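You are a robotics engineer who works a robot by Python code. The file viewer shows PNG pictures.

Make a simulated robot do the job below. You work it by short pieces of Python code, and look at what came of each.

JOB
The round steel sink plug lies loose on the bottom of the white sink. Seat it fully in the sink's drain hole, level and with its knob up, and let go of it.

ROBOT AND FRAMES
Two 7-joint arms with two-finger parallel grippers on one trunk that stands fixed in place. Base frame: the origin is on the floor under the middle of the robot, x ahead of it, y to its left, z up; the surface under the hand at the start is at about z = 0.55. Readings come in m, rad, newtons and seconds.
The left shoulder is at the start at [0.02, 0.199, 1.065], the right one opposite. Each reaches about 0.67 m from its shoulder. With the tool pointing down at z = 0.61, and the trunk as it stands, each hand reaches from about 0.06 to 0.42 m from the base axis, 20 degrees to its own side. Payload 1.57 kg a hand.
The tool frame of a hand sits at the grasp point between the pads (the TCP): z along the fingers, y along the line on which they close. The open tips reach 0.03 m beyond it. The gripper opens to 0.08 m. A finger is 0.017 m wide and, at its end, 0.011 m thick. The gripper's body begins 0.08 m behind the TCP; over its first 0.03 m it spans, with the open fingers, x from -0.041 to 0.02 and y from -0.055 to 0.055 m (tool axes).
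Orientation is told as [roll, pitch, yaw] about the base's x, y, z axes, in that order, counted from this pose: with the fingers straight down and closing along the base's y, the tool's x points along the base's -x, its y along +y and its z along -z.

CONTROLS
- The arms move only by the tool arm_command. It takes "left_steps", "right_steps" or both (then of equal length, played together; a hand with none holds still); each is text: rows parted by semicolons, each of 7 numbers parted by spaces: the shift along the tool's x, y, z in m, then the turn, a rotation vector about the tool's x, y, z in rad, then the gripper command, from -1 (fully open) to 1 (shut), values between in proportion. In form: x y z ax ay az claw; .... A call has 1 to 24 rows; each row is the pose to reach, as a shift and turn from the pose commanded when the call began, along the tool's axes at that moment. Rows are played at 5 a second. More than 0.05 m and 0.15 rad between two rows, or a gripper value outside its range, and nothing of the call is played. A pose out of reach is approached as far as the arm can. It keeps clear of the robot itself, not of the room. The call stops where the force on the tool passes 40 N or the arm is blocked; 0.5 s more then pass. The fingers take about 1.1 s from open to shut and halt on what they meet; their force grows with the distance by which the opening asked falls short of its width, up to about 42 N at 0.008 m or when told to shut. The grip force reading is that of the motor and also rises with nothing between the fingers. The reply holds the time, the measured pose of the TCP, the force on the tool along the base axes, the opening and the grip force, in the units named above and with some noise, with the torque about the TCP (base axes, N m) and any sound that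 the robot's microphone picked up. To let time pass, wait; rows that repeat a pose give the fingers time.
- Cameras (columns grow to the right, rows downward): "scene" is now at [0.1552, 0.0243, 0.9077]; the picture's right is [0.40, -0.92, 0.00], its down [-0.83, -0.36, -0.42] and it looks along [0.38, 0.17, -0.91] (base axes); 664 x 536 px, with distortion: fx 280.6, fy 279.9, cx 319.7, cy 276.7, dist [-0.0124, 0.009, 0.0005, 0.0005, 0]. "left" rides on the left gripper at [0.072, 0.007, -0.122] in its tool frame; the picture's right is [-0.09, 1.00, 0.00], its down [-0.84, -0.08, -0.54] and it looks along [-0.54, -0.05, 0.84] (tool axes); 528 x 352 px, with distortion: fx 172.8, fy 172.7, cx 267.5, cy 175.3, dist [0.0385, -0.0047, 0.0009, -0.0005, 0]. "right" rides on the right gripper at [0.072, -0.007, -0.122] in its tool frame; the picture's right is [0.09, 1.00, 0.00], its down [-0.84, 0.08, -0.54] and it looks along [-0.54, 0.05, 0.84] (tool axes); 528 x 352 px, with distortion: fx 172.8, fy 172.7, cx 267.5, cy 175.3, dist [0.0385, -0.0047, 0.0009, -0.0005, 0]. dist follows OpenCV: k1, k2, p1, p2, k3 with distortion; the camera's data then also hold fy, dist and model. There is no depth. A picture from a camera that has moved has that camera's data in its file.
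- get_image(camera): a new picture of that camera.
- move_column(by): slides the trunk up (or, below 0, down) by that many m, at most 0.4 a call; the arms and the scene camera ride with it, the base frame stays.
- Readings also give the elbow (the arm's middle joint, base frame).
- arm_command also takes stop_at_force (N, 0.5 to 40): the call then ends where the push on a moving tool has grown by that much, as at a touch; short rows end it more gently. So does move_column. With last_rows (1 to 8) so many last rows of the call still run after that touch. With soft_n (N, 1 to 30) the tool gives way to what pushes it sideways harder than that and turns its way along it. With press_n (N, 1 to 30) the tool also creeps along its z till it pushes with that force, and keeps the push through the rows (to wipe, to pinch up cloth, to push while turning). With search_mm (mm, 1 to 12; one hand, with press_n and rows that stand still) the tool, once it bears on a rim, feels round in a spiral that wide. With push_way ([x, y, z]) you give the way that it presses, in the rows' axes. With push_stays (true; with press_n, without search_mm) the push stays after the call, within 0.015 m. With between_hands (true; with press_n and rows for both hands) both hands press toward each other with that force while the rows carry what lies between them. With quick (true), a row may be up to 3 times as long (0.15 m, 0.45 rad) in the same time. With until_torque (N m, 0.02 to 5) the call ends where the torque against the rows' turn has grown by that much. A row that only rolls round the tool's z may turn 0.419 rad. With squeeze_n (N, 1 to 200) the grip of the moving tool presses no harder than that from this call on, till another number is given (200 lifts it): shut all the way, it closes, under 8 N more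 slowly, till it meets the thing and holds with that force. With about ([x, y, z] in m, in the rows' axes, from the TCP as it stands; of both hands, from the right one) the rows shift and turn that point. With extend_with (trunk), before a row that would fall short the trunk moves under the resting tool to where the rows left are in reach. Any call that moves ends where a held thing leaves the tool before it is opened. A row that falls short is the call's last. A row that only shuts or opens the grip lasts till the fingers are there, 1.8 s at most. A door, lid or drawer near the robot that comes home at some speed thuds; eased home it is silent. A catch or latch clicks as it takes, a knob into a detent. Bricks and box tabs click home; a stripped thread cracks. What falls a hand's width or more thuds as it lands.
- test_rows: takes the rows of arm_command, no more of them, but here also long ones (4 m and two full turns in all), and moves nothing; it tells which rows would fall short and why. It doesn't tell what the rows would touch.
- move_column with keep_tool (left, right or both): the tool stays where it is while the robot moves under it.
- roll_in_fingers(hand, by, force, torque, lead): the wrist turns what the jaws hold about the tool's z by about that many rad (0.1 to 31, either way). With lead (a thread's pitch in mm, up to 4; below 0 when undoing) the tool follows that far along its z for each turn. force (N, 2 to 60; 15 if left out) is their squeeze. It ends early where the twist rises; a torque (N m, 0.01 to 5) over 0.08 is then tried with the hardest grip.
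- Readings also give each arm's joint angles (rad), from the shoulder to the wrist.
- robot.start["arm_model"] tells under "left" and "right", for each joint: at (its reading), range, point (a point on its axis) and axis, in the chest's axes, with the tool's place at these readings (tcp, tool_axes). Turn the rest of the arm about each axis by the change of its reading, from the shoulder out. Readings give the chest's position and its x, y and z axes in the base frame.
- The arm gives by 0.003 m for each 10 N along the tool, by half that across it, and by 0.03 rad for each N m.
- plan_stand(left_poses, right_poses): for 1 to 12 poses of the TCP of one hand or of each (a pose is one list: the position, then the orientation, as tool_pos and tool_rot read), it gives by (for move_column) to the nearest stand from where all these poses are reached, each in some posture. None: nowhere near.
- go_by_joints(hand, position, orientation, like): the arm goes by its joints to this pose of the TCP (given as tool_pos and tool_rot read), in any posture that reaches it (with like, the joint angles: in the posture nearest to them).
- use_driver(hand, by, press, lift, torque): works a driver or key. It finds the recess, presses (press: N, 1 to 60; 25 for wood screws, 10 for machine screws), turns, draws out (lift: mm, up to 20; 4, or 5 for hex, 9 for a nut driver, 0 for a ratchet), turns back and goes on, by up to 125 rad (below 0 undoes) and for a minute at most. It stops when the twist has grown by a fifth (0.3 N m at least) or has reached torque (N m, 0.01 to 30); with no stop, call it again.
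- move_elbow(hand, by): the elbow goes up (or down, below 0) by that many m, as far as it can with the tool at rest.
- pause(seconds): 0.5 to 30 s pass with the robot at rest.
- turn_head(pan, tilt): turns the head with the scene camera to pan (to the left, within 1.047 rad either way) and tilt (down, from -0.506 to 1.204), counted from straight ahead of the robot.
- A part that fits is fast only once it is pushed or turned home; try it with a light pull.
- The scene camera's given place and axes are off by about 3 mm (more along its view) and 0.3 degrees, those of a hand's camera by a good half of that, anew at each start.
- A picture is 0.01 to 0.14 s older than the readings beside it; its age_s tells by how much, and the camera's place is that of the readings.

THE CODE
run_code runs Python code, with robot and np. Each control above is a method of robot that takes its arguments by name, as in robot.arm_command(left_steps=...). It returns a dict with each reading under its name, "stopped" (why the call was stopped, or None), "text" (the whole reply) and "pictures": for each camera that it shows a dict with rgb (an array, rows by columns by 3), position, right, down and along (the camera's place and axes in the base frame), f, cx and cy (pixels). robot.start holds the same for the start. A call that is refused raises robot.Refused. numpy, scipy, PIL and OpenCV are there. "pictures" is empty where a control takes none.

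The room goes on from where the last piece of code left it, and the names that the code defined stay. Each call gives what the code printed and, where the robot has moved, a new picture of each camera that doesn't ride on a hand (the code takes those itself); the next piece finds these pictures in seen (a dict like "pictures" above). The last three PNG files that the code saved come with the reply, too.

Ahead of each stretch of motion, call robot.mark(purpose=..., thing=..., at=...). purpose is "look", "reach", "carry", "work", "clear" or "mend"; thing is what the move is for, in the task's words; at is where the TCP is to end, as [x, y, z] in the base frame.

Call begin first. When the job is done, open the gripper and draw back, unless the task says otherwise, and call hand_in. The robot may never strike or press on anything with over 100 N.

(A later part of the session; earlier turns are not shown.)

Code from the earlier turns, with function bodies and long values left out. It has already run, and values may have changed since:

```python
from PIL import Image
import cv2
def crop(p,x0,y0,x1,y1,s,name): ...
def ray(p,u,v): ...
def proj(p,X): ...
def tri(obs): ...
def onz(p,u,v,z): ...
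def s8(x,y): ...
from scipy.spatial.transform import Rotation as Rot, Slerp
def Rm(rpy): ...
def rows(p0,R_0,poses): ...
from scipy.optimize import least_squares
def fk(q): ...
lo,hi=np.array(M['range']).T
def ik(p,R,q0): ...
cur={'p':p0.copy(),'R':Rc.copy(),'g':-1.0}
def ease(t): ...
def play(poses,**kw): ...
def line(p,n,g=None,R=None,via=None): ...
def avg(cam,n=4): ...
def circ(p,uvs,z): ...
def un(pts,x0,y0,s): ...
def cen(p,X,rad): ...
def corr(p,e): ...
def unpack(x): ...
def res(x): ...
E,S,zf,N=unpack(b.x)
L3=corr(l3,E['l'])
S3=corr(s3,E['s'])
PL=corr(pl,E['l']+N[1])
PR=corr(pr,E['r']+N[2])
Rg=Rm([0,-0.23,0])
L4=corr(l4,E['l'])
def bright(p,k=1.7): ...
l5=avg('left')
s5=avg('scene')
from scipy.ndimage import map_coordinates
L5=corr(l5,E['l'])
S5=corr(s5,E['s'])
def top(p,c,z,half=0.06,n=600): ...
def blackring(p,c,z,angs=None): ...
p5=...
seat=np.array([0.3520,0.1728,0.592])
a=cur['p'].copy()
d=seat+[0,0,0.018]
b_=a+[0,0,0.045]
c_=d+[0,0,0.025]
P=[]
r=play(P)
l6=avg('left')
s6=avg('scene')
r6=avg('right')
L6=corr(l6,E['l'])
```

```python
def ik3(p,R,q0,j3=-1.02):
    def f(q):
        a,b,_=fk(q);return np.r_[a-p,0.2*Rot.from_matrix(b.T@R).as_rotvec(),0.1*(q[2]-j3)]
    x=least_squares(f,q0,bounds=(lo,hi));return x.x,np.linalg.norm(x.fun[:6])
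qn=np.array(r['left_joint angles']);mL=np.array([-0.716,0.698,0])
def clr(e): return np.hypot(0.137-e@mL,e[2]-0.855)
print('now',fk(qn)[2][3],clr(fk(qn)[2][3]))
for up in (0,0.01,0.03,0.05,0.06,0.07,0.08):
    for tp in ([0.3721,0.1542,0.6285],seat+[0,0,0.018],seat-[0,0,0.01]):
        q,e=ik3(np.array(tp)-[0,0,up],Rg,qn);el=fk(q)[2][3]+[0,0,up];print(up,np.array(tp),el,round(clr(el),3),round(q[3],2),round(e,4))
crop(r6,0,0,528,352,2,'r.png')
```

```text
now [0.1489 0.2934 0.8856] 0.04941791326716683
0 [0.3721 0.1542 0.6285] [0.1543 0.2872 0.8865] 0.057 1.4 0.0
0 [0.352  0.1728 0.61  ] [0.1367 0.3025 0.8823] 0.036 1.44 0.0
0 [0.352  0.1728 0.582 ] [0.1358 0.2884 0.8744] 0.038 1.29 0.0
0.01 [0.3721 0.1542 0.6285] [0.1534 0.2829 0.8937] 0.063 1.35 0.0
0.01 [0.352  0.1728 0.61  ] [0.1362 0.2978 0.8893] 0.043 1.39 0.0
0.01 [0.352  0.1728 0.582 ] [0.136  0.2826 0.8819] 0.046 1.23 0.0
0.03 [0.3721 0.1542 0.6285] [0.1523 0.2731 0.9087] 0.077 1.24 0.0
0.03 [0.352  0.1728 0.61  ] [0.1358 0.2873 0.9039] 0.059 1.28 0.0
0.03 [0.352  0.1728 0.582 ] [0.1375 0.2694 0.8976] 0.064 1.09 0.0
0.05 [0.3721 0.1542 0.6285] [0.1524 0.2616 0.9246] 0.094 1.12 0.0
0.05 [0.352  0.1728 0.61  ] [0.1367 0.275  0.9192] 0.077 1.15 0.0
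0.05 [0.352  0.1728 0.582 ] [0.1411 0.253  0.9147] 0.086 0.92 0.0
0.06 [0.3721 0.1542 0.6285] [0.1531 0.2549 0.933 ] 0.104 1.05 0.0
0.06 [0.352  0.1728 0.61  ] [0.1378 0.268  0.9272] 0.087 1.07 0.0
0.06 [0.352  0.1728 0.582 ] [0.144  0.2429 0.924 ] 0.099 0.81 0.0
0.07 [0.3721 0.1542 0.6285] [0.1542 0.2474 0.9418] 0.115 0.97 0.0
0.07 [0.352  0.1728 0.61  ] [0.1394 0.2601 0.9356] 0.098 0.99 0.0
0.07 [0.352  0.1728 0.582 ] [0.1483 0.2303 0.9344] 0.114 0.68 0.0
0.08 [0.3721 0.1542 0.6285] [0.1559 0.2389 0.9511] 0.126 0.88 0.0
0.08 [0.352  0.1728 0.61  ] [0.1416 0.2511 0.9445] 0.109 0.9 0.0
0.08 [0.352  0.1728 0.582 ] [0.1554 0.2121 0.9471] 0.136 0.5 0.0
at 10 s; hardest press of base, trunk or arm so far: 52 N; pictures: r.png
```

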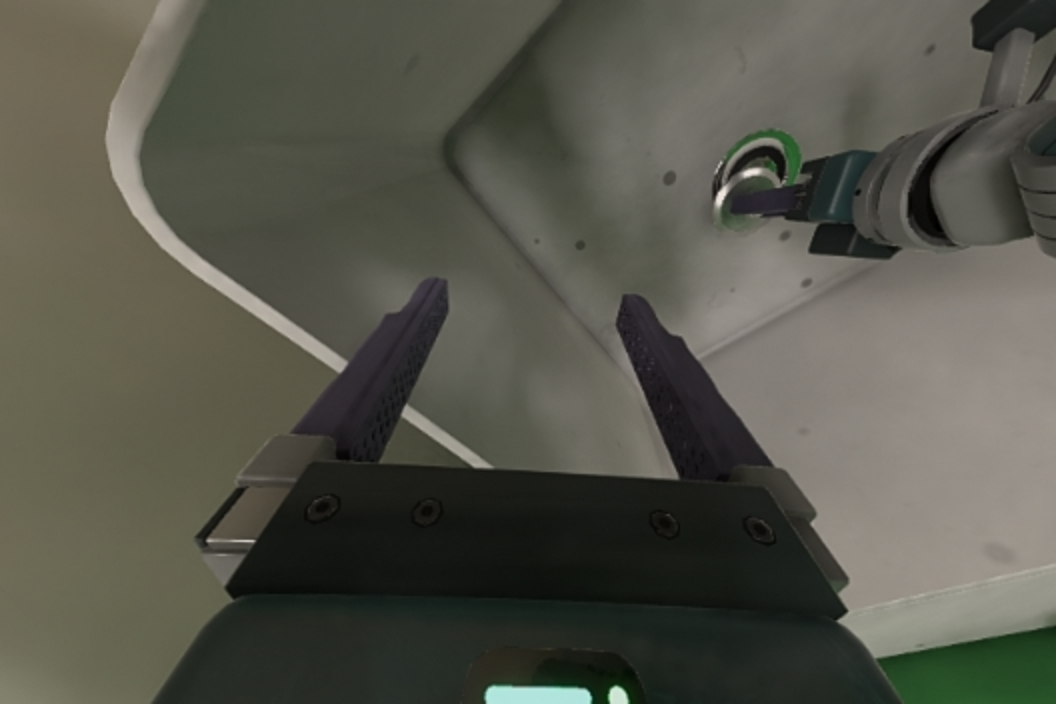

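```python
robot.mark(purpose="mend",thing="lift the left forearm off the sink's rim, holding the plug",at=[0.372,0.154,0.6285])
r=robot.move_column(by=0.065,keep_tool="left");print(r['text'])
```

```text
time_s: 11.9
left_tool_pos: [0.3647, 0.1596, 0.6263]
left_tool_rot: [-0.005, -0.24, -0.001]
left_wrist_force: [-1.5, -0.1, -0.8]
left_wrist_torque: [0.01, -0.01, -0.02]
left_opening: 0.0198
left_finger_force: 27.8
left_joint angles: [0.534, 0.363, -1.066, 1.065, 0.541, -0.958, 0.717]
left_elbow: [0.1478, 0.2632, 0.9375]
right_tool_pos: [0.395, -0.0674, 0.9279]
right_tool_rot: [0.001, 0.0, 0.002]
right_wrist_force: [-0.3, -0.6, 0.2]
right_wrist_torque: [0.04, 0.0, 0.01]
right_opening: 0.08
right_finger_force: 0.1
right_joint angles: [1.29, 0.213, -1.077, 1.306, 1.171, -1.894, 0.956]
right_elbow: [0.2511, -0.2279, 1.0764]
the left forearm leant on something, up to 37 N
trunk travel left (down, up): [-0.507, 0.733]
chest position: [-0.0003, 0.0007, 1.1309]
chest axes: [[1.0, 0.0, -0.0001], [0.0, 1.0, 0.0], [0.0001, 0.0, 1.0]]
head pan, tilt: [0.412, 1.138]
hardest press of base, trunk or arm so far: 52 N
stops so far: 1
the left hand was carried 0.01 m aside
at 12 s; hardest press of base, trunk or arm so far: 52 N; pictures: scene
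```

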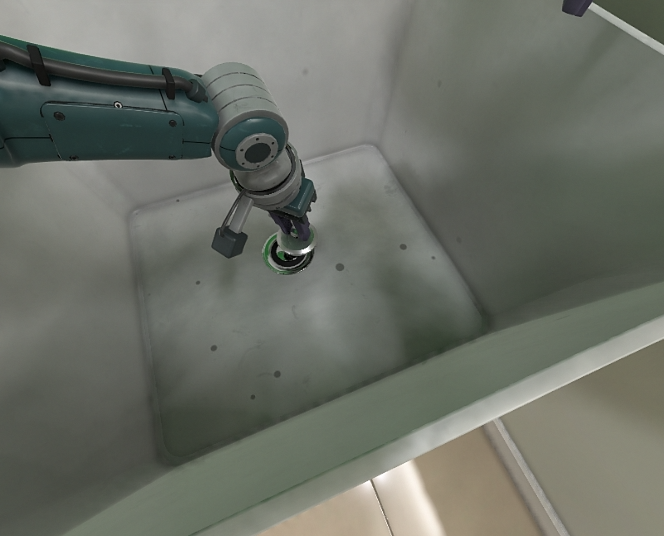

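```python
cur['p']=np.array(r['left_tool_pos']);cur['R']=Rm(r['left_tool_rot']);cur['g']=1.0
robot.mark(purpose="carry",thing="the sink plug, to the drain hole",at=[float(v) for v in seat])
r=play(line(seat+[0,0,0.016],5,R=Rg,via=[0.354,0.171,0.622]))
l7=avg('left');s7=avg('scene');r7=avg('right')
L7=corr(l7,E['l']);S7=corr(s7,E['s']);R7=corr(r7,E['r'])
crop(bright(l7),205,75,335,185,8,'l.png');crop(s7,245,215,335,285,12,'s.png');crop(r7,320,50,410,125,12,'r.png')
```

```text
time_s: 13.4
left_tool_pos: [0.3519, 0.1739, 0.6065]
left_tool_rot: [-0.007, -0.23, -0.003]
left_wrist_force: [-0.4, 0.4, -0.7]
left_wrist_torque: [0.01, 0.03, -0.03]
left_opening: 0.0198
left_finger_force: 28.2
left_joint angles: [0.496, 0.377, -1.065, 1.018, 0.55, -0.888, 0.689]
left_elbow: [0.1435, 0.2655, 0.9347]
right_tool_pos: [0.3951, -0.0675, 0.9282]
right_tool_rot: [0.001, 0.0, 0.002]
right_wrist_force: [-0.4, -0.2, -0.2]
right_wrist_torque: [-0.01, -0.03, -0.01]
right_opening: 0.08
right_finger_force: 0.0
right_joint angles: [1.29, 0.213, -1.077, 1.306, 1.171, -1.895, 0.956]
right_elbow: [0.2511, -0.2279, 1.0764]
left joints allow a turn about the tool's z of: [4.363, -3.142]
trunk travel left (down, up): [-0.507, 0.733]
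chest position: [-0.0002, 0.0007, 1.1309]
chest axes: [[1.0, 0.0, 0.0], [0.0, 1.0, 0.0], [0.0, 0.0, 1.0]]
head pan, tilt: [0.412, 1.138]
hardest press of base, trunk or arm so far: 52 N
stops so far: 1
at 13 s; hardest press of base, trunk or arm so far: 52 N; pictures: scene, l.png, s.png, r.png
```

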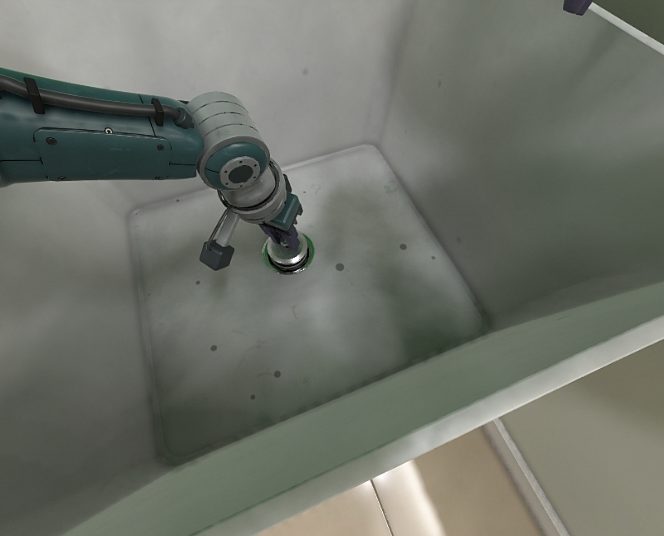

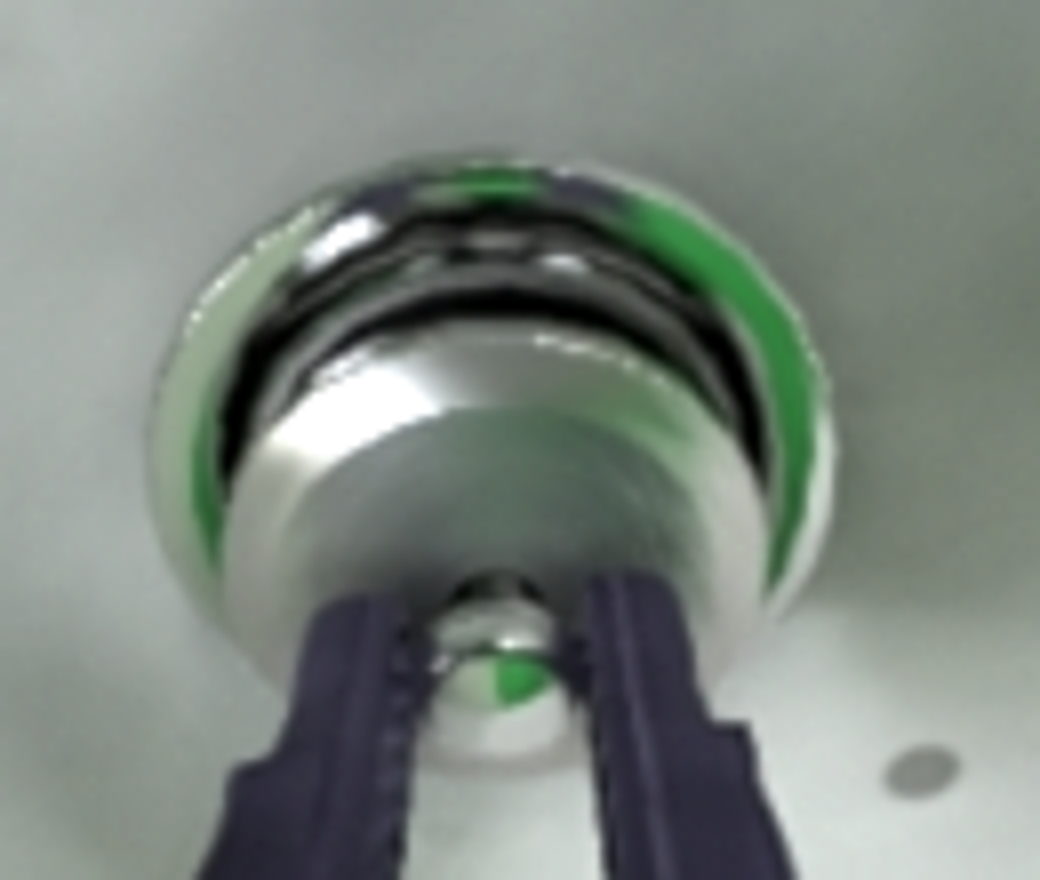

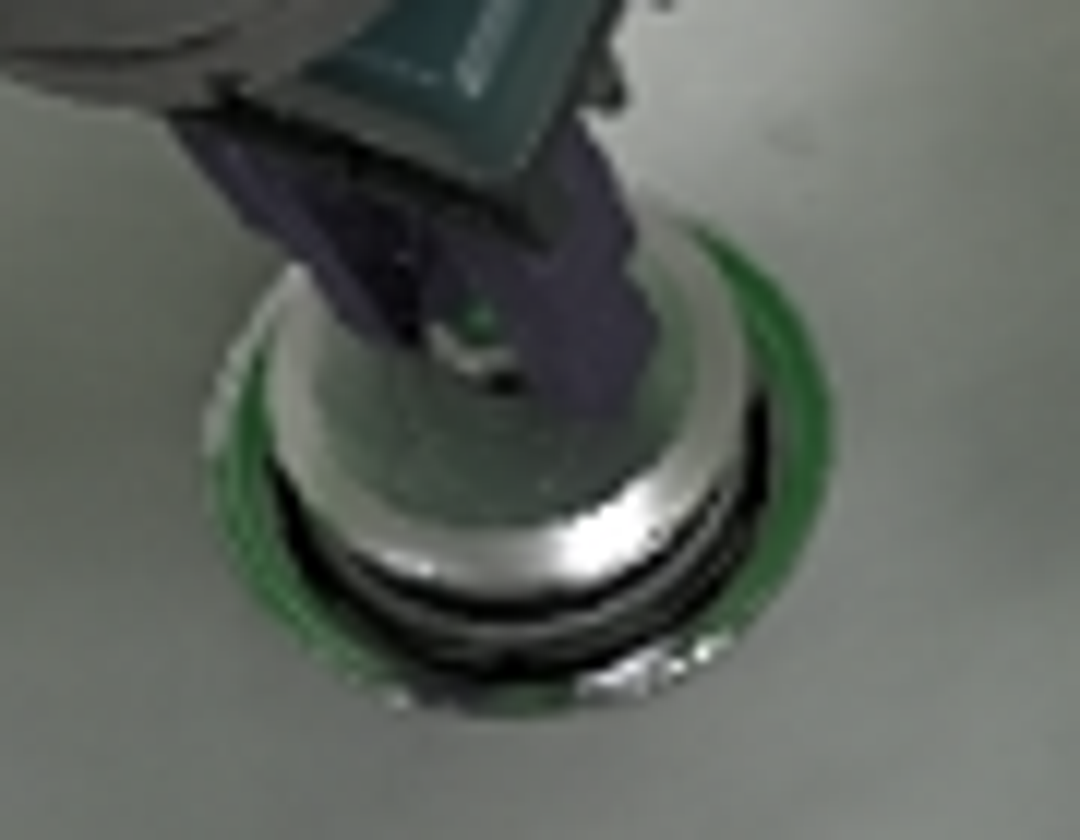

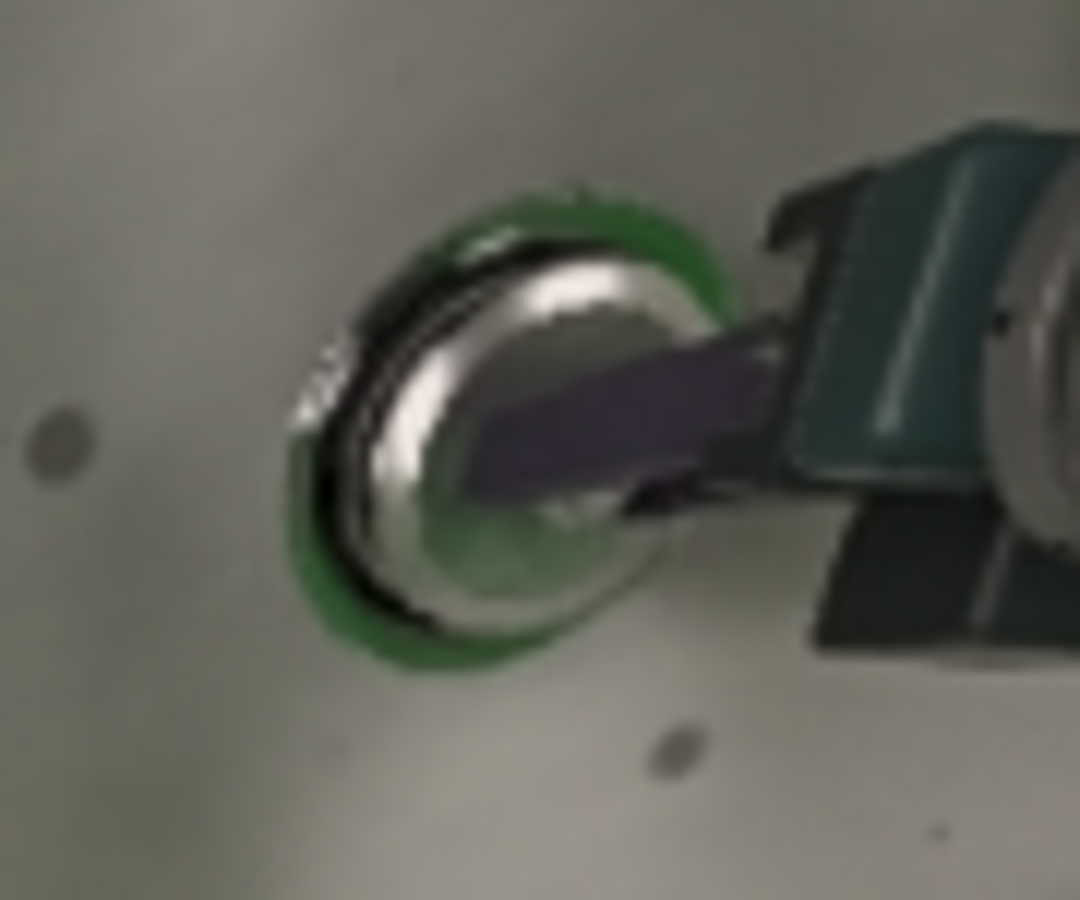

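```python
dL=un([(146,450),(175,330),(240,245),(340,182),(480,150),(600,163),(720,222),(805,330),(838,450),(820,550),(780,615),(170,560),(215,630)],205,75,8)
dS=un([(203,450),(230,340),(290,265),(700,222),(790,300),(836,430),(805,560),(720,655),(610,705),(510,718),(390,700),(280,630),(220,540)],245,215,12)
pS7=un([(266,370),(285,470),(350,550),(430,588),(510,594),(620,565),(710,490),(755,380),(735,280),(670,210),(295,275)],245,215,12)
dR=un([(282,500),(305,380),(380,280),(480,205),(580,185),(680,220),(735,295),(560,635),(440,673),(340,635),(295,570)],320,50,12)
pR7=un([(372,490),(400,390),(480,305),(580,257),(660,268),(720,320),(650,555),(570,618),(490,637),(410,595)],320,50,12)
dz=0.6065-0.5935
for zr in (0.553,0.555):
  for nm,p,d_,p_ in (('L',L7,dL,p5),('S',S7,dS,pS7),('R',R7,dR,pR7)):
    a=circ(p,d_,0.551);b_=circ(p,p_,zr+dz);print(zr,nm,a,b_,(a[0]-b_[0])[:2])
```

```text
0.553 L (array([0.3563, 0.1716, 0.0451]), np.float64(0.0005)) (array([0.3586, 0.1714, 0.0347]), np.float64(0.0008)) [-0.0023  0.0002]
0.553 S (array([0.3567, 0.1714, 0.0456]), np.float64(0.0009)) (array([0.3583, 0.1722, 0.0349]), np.float64(0.0006)) [-0.0016 -0.0007]
0.553 R (array([0.3553, 0.1714, 0.0453]), np.float64(0.001)) (array([0.3558, 0.1735, 0.0344]), np.float64(0.001)) [-0.0005 -0.0021]
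0.555 L (array([0.3563, 0.1716, 0.0451]), np.float64(0.0005)) (array([0.3571, 0.1715, 0.0342]), np.float64(0.0008)) [-0.0008  0.    ]
0.555 S (array([0.3567, 0.1714, 0.0456]), np.float64(0.0009)) (array([0.3573, 0.1714, 0.0347]), np.float64(0.0006)) [-0.0006 -0.    ]
0.555 R (array([0.3553, 0.1714, 0.0453]), np.float64(0.001)) (array([0.3556, 0.1725, 0.0342]), np.float64(0.001)) [-0.0003 -0.0011]
at 13 s; hardest press of base, trunk or arm so far: 52 N; pictures: none, as the robot has not moved
```

```python
end=cur['p']+[-0.0009,-0.0003,-0.026]
robot.mark(purpose="carry",thing="the sink plug, into the drain hole",at=[float(end[0]),float(end[1]),0.592])
P=[(np.r_[end[:2],cur['p'][2]-h],Rg,1.0) for h in (0.004,0.007,0.009,0.011,0.013,0.015,0.017,0.019,0.021,0.023,0.025)]
r=play(P,stop_at_force=5)
l8=avg('left');s8_=avg('scene');r8=avg('right')
crop(bright(l8),205,75,335,185,8,'l.png');crop(s8_,245,215,335,285,12,'s.png');crop(r8,320,50,410,125,12,'r.png')
```

```text
time_s: 15.4
left_tool_pos: [0.3509, 0.1733, 0.5942]
left_tool_rot: [-0.007, -0.23, -0.003]
left_wrist_force: [0.0, 0.4, 1.0]
left_wrist_torque: [0.01, -0.04, 0.01]
left_opening: 0.0198
left_finger_force: 27.7
left_joint angles: [0.501, 0.323, -1.066, 0.892, 0.557, -0.817, 0.649]
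left_elbow: [0.1429, 0.2546, 0.9302]
right_tool_pos: [0.3952, -0.0676, 0.9282]
right_tool_rot: [0.001, 0.0, 0.002]
right_wrist_force: [0.0, -1.2, -0.5]
right_wrist_torque: [-0.01, -0.03, 0.0]
right_opening: 0.08
right_finger_force: 0.1
right_joint angles: [1.29, 0.213, -1.077, 1.306, 1.173, -1.895, 0.956]
right_elbow: [0.2511, -0.2279, 1.0764]
left joints allow a turn about the tool's z of: [4.189, -3.142]
trunk travel left (down, up): [-0.506, 0.734]
chest position: [-0.0002, 0.0007, 1.1309]
chest axes: [[1.0, 0.0, 0.0], [0.0, 1.0, 0.0], [0.0, 0.0, 1.0]]
head pan, tilt: [0.412, 1.138]
hardest press of base, trunk or arm so far: 52 N
stops so far: 1
stopped in row 7 (left hand): the force on the tool changed by as much as was asked; the commanded pose now lies on the row's line, as far along as the tool got
at 15 s; hardest press of base, trunk or arm so far: 52 N; pictures: scene, l.png, s.png, r.png
```

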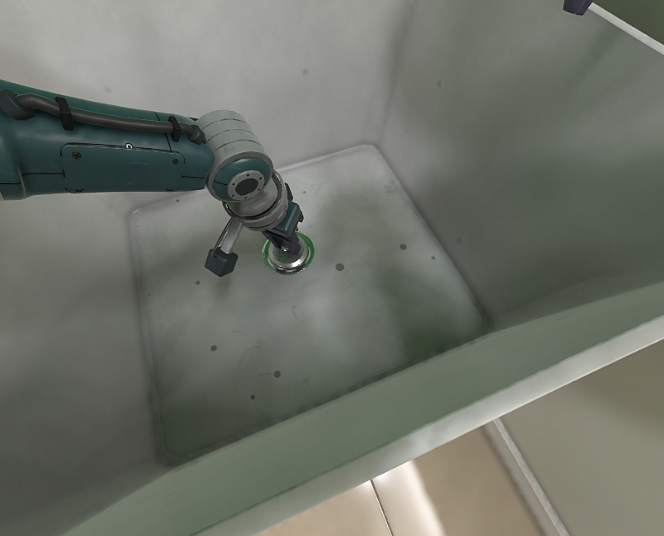

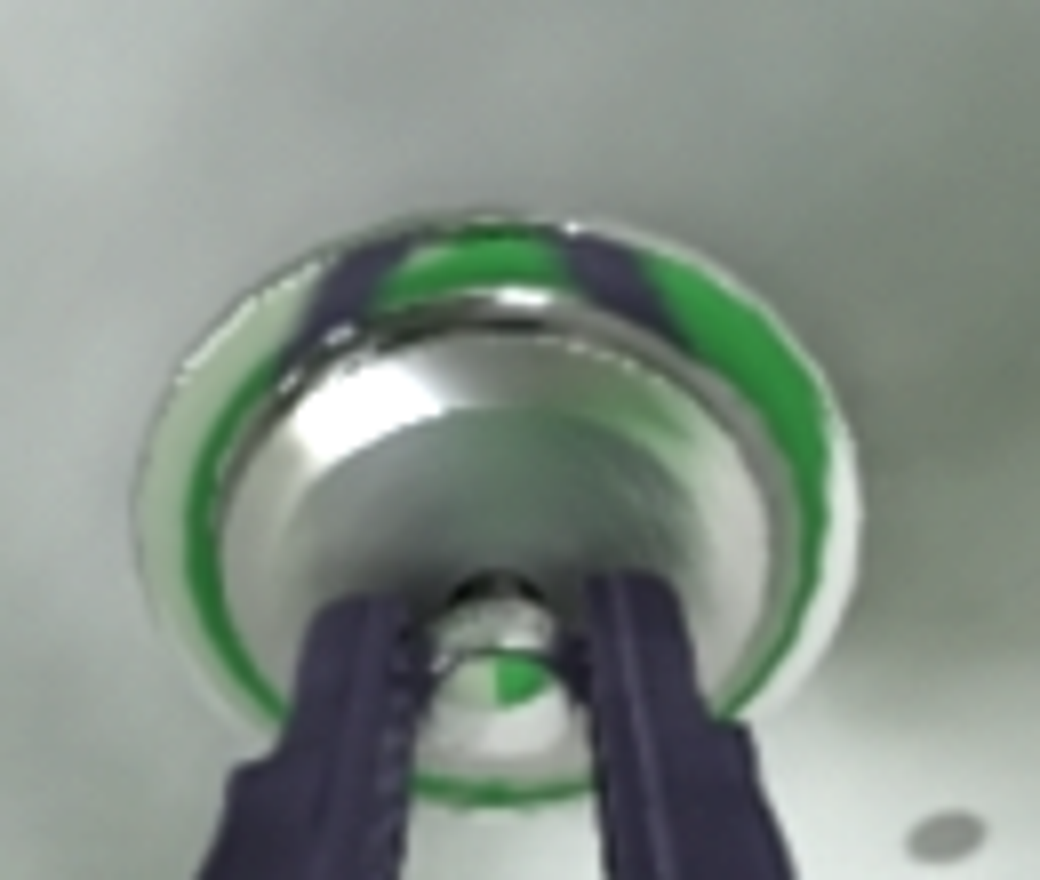

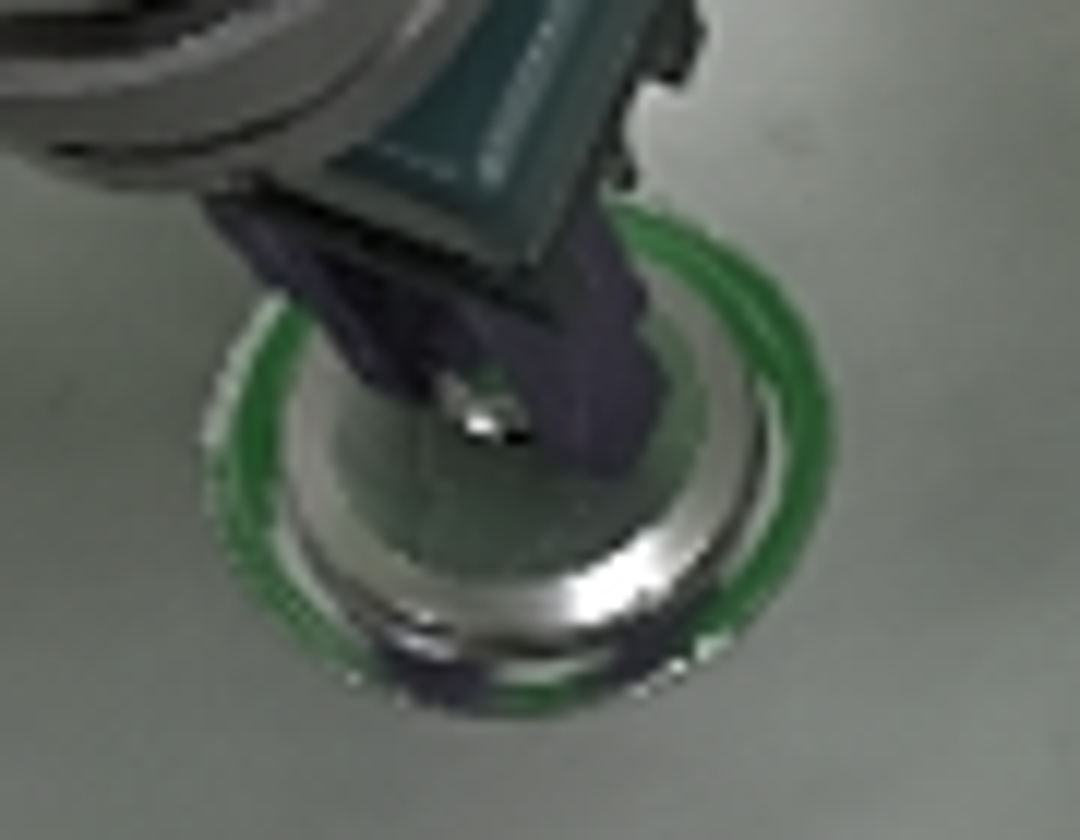

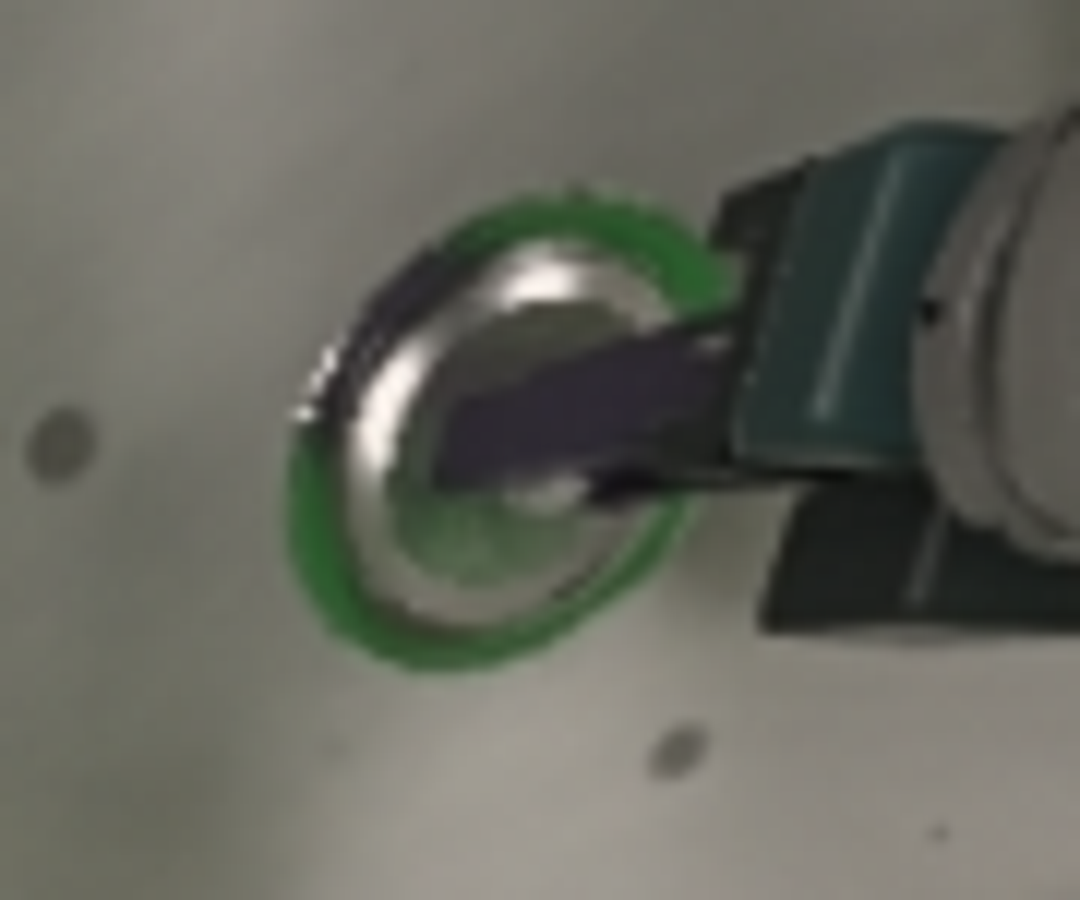

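```python
robot.mark(purpose="work",thing="press the sink plug home in the drain hole",at=[0.351,0.1733,0.591])
pw=[float(v) for v in Rg.T@np.array([0,0,-1.])]
r=robot.arm_command(left_steps="0 0 0 0 0 0 1; 0 0 0 0 0 0 1; 0 0 0 0 0 0 1",press_n=12,search_mm=3,push_way=pw);print(r['text'])
l9=avg('left');s9=avg('scene');r9=avg('right')
crop(bright(l9),205,75,335,185,8,'l.png');crop(s9,245,215,335,285,12,'s.png');crop(r9,320,50,410,125,12,'r.png')
```

```text
time_s: 32.3
left_tool_pos: [0.348, 0.1742, 0.5919]
left_tool_rot: [-0.013, -0.238, -0.017]
left_wrist_force: [2.3, -4.1, 8.0]
left_mean force: [-0.61, -0.97, 7.49]
left_wrist_torque: [-0.01, -0.1, -0.07]
left_opening: 0.0198
left_finger_force: 27.8
left_joint angles: [0.468, 0.333, -1.025, 0.92, 0.532, -0.815, 0.621]
left_elbow: [0.1365, 0.2548, 0.9303]
right_tool_pos: [0.3965, -0.0676, 0.9266]
right_tool_rot: [-0.001, -0.002, 0.002]
right_wrist_force: [0.2, 0.8, -0.9]
right_mean force: [-0.03, -0.04, 0.09]
right_wrist_torque: [-0.01, 0.02, -0.04]
right_opening: 0.08
right_finger_force: 0.0
right_joint angles: [1.29, 0.213, -1.077, 1.306, 1.171, -1.895, 0.956]
right_elbow: [0.2511, -0.2279, 1.0764]
left joints allow a turn about the tool's z of: [4.363, -3.142]
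the left tool went since the first touch: [-0.0032, 0.0003, -0.0013]
trunk travel left (down, up): [-0.506, 0.734]
chest position: [0.0006, -0.0002, 1.1308]
chest axes: [[1.0, 0.0, 0.0009], [0.0, 1.0, -0.0005], [-0.0009, 0.0005, 1.0]]
head pan, tilt: [0.412, 1.138]
hardest press of base, trunk or arm so far: 52 N
stops so far: 1
at 32 s; hardest press of base, trunk or arm so far: 52 N; pictures: scene, l.png, s.png, r.png
```

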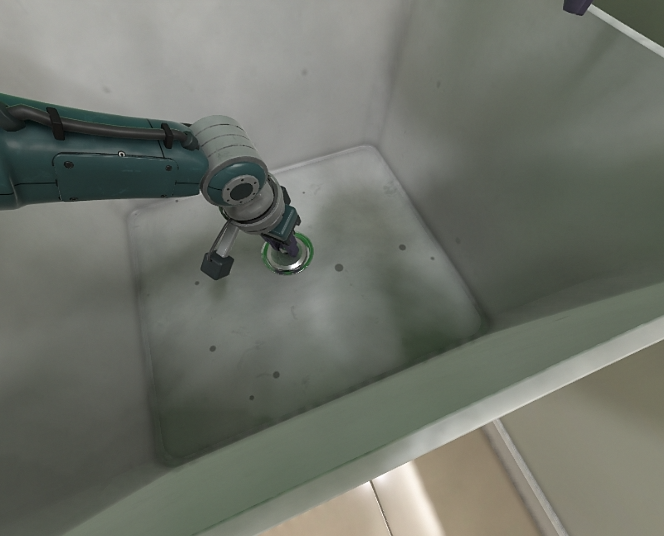

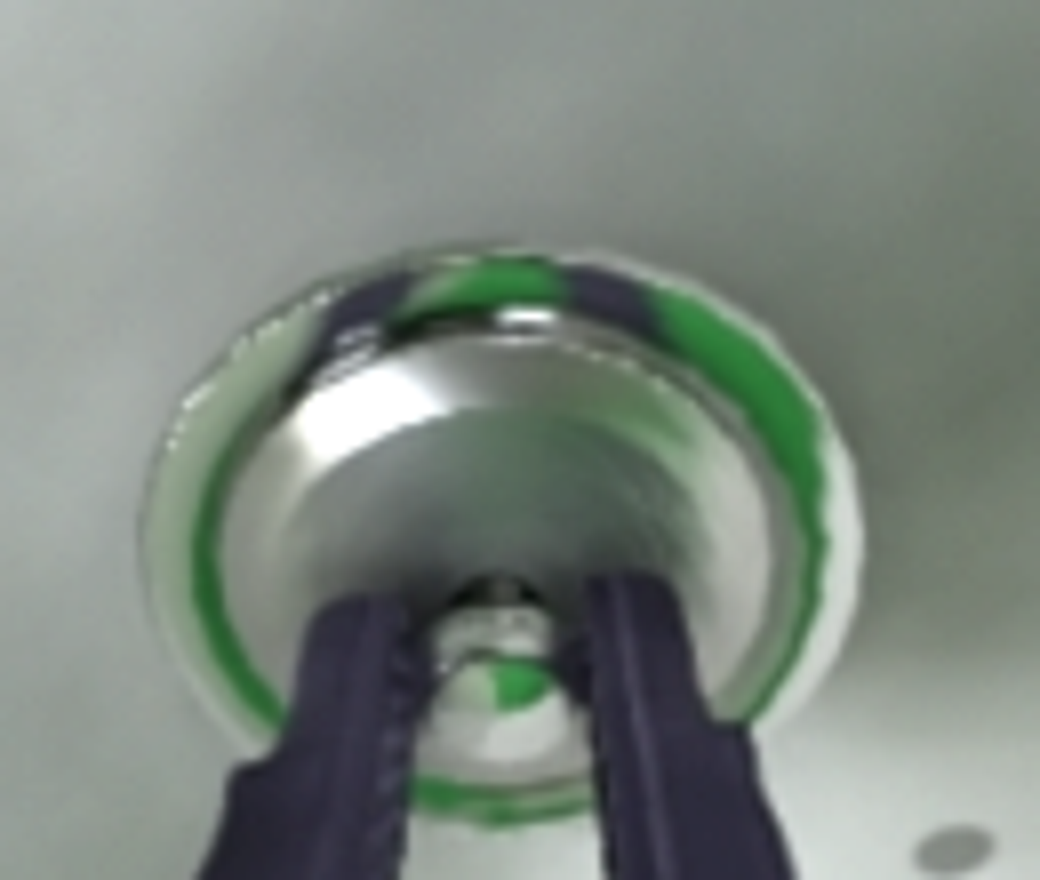

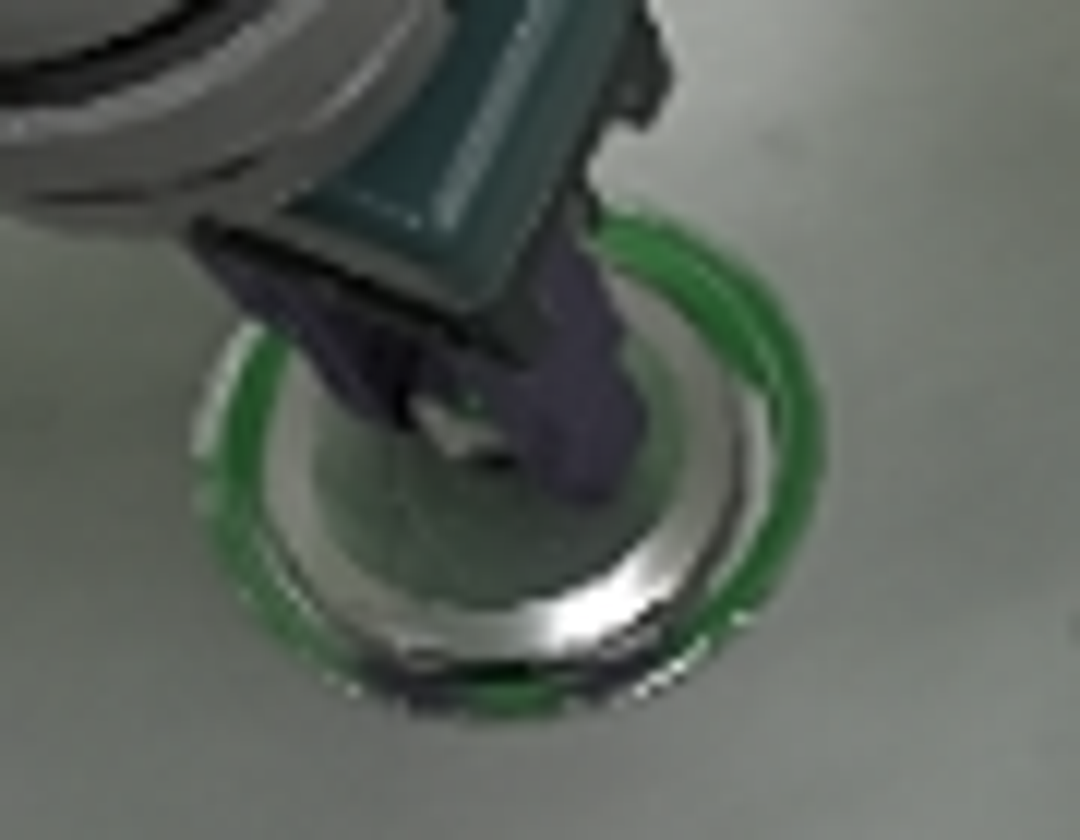

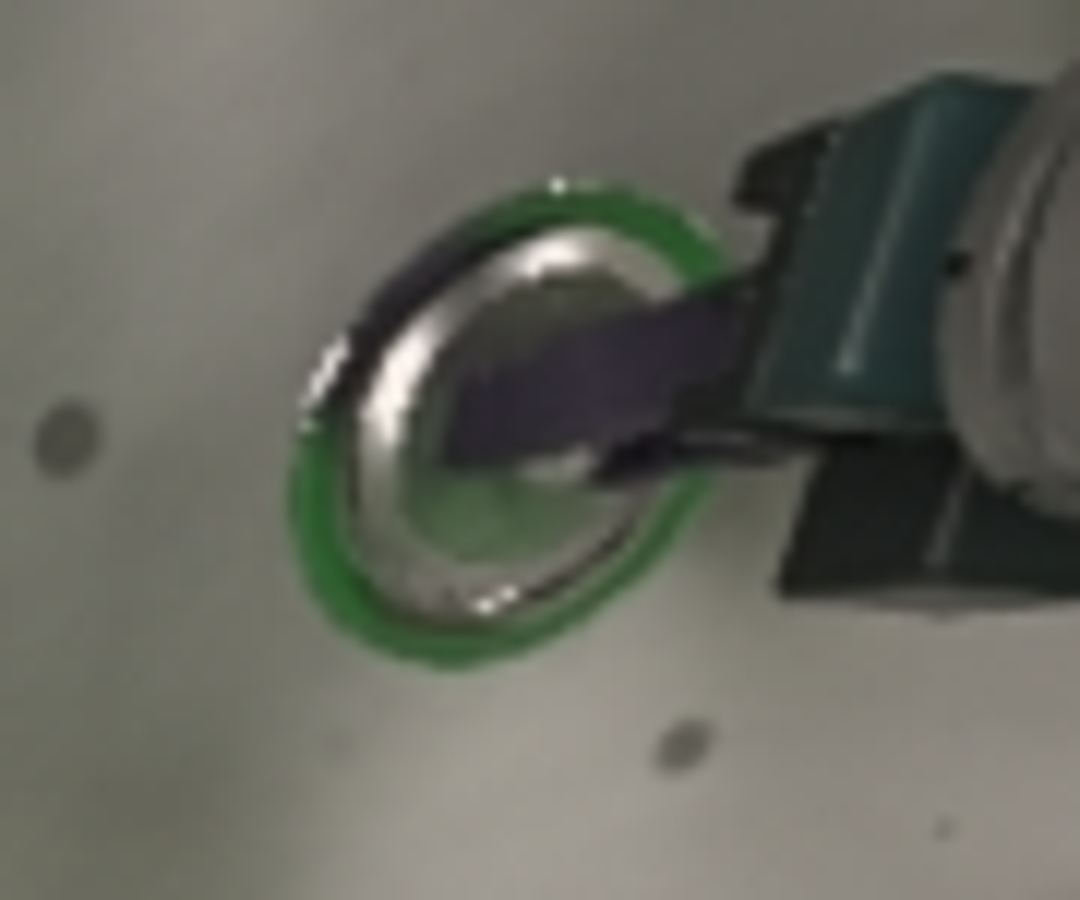

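```python
L8=corr(l8,E['l']);L9=corr(l9,E['l']);S9=corr(s9,E['s']);R9=corr(r9,E['r'])
SP=[np.r_[S[i],zf] for i in range(6)]+[onz(S3,302.5,166,zf),onz(S3,234,172.5,zf)]
for nm,p in (('3',L3),('4',L4),('5',L5),('7',L7),('8',L8),('9',L9)):
    ob=[]
    for i,X in enumerate(SP):
        o=cen(p,X,10 if i<5 else 5)
        if o and 0.18<o[2]<0.45 and np.hypot(*(np.array(o[:2])-proj(p,X)[0]))<4: ob.append((i,X,o[:2]))
    def f(t):
        q=dict(p);q['position']=p['position']+t[:3];q=corr(q,np.r_[0,0,0,t[3:]])
        return np.r_[np.concatenate([proj(q,X)[0]-uv for i,X,uv in ob])/0.3,t[3:]/0.002,t[:3]/0.003]
    x=least_squares(f,np.zeros(6),x_scale=.001);print(nm,[o[0] for o in ob],p['position'],x.x,p['position']+x.x[:3],round(x.cost,1))
crop(bright(l9),0,0,528,352,2,'l.png')
Image.fromarray(np.vstack([np.hstack([top(bright(L8),[0.357,0.1715],0.553),top(bright(L9),[0.357,0.1715],0.553)]),np.hstack([top(bright(S9,1.3),[0.357,0.1715],0.553),top(bright(R9,1.3),[0.357,0.1715],0.553)])])).save('t.png')
crop(bright(l6,2.0),230,55,340,150,10,'l6.png')
```

```text
3 [1, 2, 4, 5, 6, 7] [0.3019 0.0786 0.7555] [-0.0005 -0.     -0.0004  0.0001 -0.0005  0.0004] [0.3014 0.0785 0.7551] 1.7
4 [0, 1, 2, 4, 5, 6, 7] [0.3195 0.1128 0.7193] [-0.0006  0.0007  0.     -0.      0.0002  0.0009] [0.3189 0.1135 0.7194] 1.9
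5 [0, 1, 2, 4, 5, 6, 7] [0.3242 0.1127 0.694 ] [-0.      0.0002  0.     -0.0001  0.0005 -0.    ] [0.3242 0.1129 0.6941] 2.5
7 [0, 1, 2, 4, 5, 7] [0.2522 0.1803 0.7077] [ 0.0001 -0.0002 -0.0001 -0.0003  0.0004 -0.0002] [0.2523 0.1801 0.7076] 0.8
8 [0, 1, 2, 4, 5, 7] [0.2516 0.1791 0.6927] [ 0.0003  0.0002  0.0009 -0.0004 -0.0002  0.0019] [0.2519 0.1793 0.6936] 1.4
9 [0, 1, 2, 4, 7] [0.2479 0.1828 0.6914] [ 0.0003 -0.0011  0.0001 -0.0003 -0.0004  0.0002] [0.2482 0.1817 0.6915] 0.7
at 32 s; hardest press of base, trunk or arm so far: 52 N; pictures: l.png, t.png, l6.png
```

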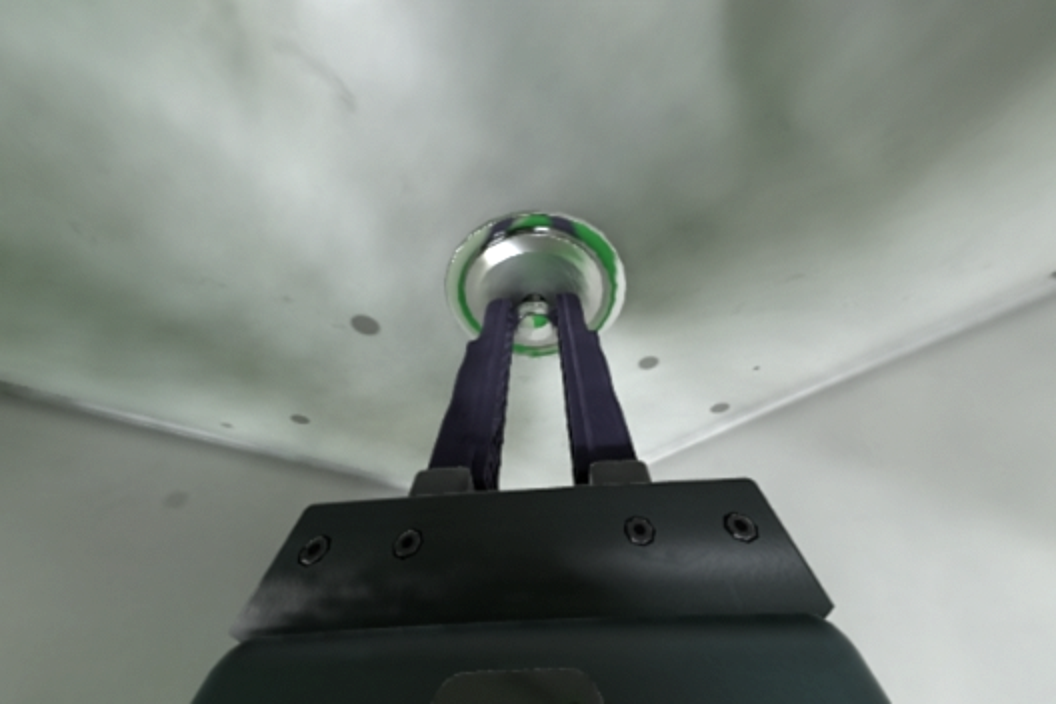

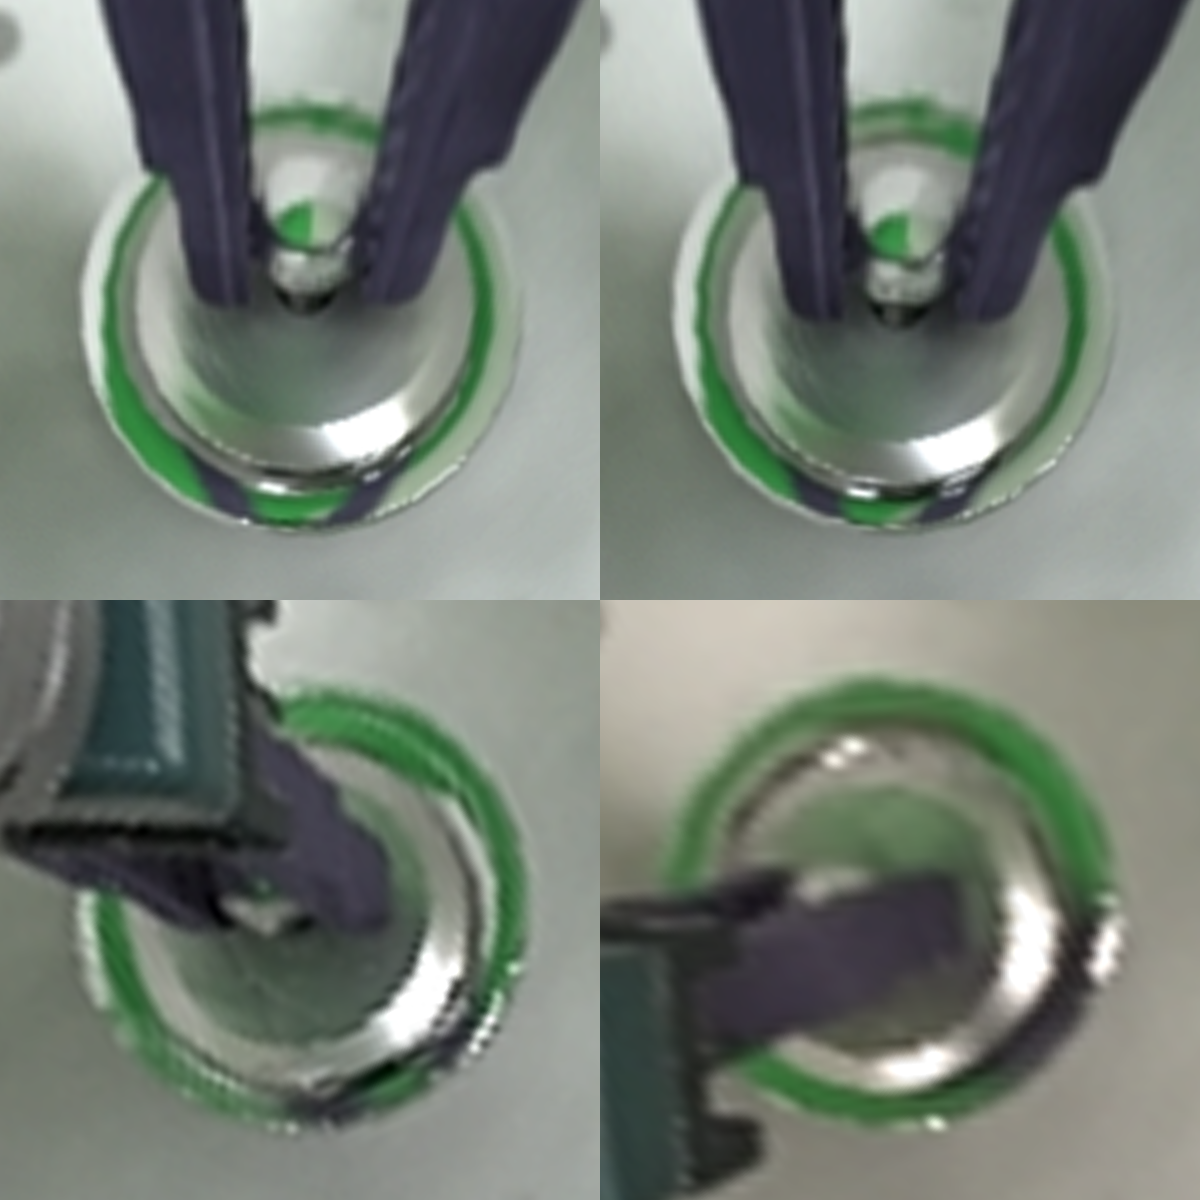

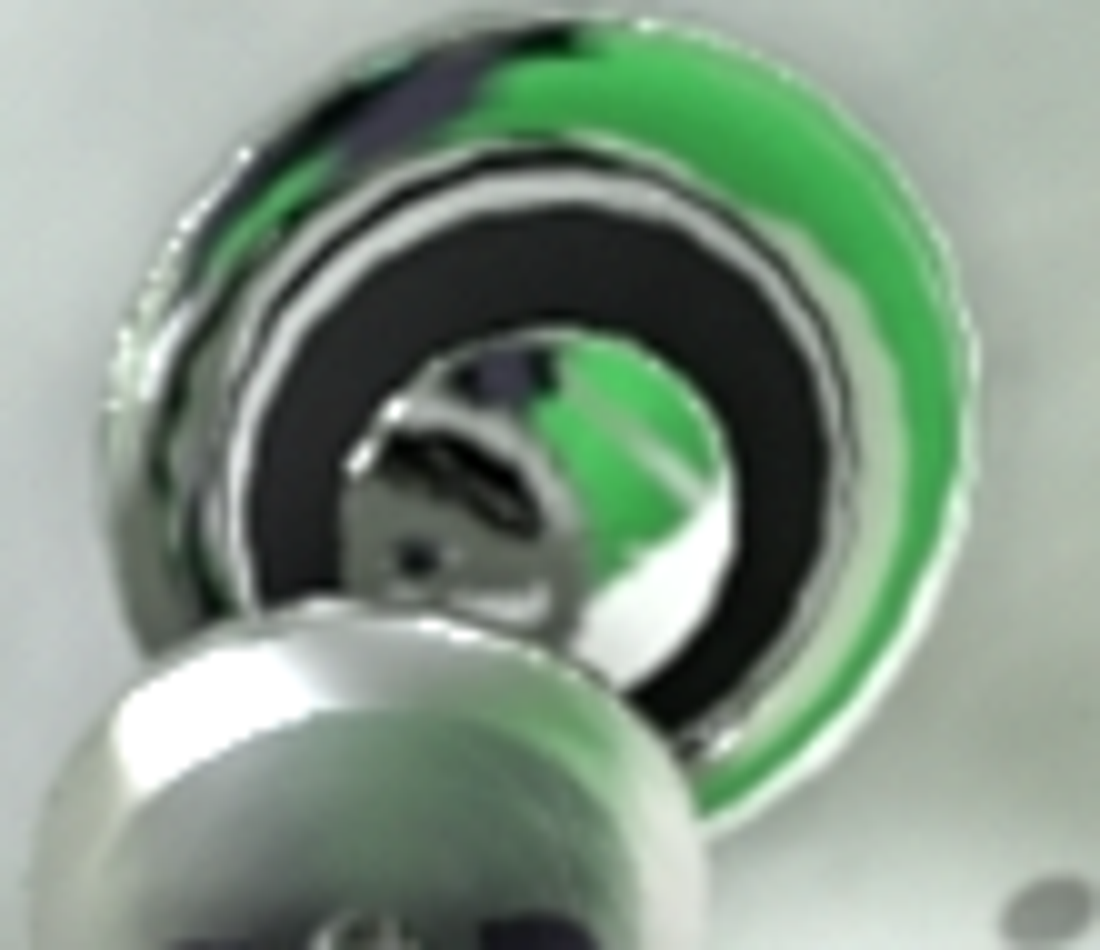

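```python
def refine(p,rad=10):
    ob=[]
    for i,X in enumerate(SP):
        o=cen(p,X,rad if i<5 else 5)
        if o and 0.18<o[2]<0.45 and np.hypot(*(np.array(o[:2])-proj(p,X)[0]))<4: ob.append((i,X,o[:2]))
    def mk(t):
        q=dict(p);q['position']=p['position']+t[:3];return corr(q,np.r_[0,0,0,t[3:]])
    x=least_squares(lambda t:np.r_[np.concatenate([proj(mk(t),X)[0]-uv for i,X,uv in ob])/0.3,t[3:]/0.002,t[:3]/0.003],np.zeros(6),x_scale=.001)
    return mk(x.x)
V=[refine(L3),refine(L5),refine(L6),refine(L7),refine(PL,5),refine(PR,5)]
ims=[]
for p in V:
    im=top(bright(p,1.6),[0.3573,0.1716],0.55,half=0.05,n=500).copy()
    for rr in (0.021,0.030,0.036,0.045):
        for a in np.linspace(0,2*np.pi,36,endpoint=False): cv2.circle(im,(int(round(249.5+rr*4990*np.cos(a))),int(round(249.5+rr*4990*np.sin(a)))),1,(255,0,0),-1)
    ims.append(im);print((np.array([0.3573,0.1716])-p['position'][:2])/(p['position'][2]-0.55))
Image.fromarray(np.vstack([np.hstack(ims[:3]),np.hstack(ims[3:])])).save('t.png')
```

```text
[0.2728 0.4539]
[0.2299 0.4078]
[0.4833 0.0623]
[ 0.6664 -0.0537]
[ 0.2292 -0.4003]
[0.0762 0.5628]
at 32 s; hardest press of base, trunk or arm so far: 52 N; pictures: t.png
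```

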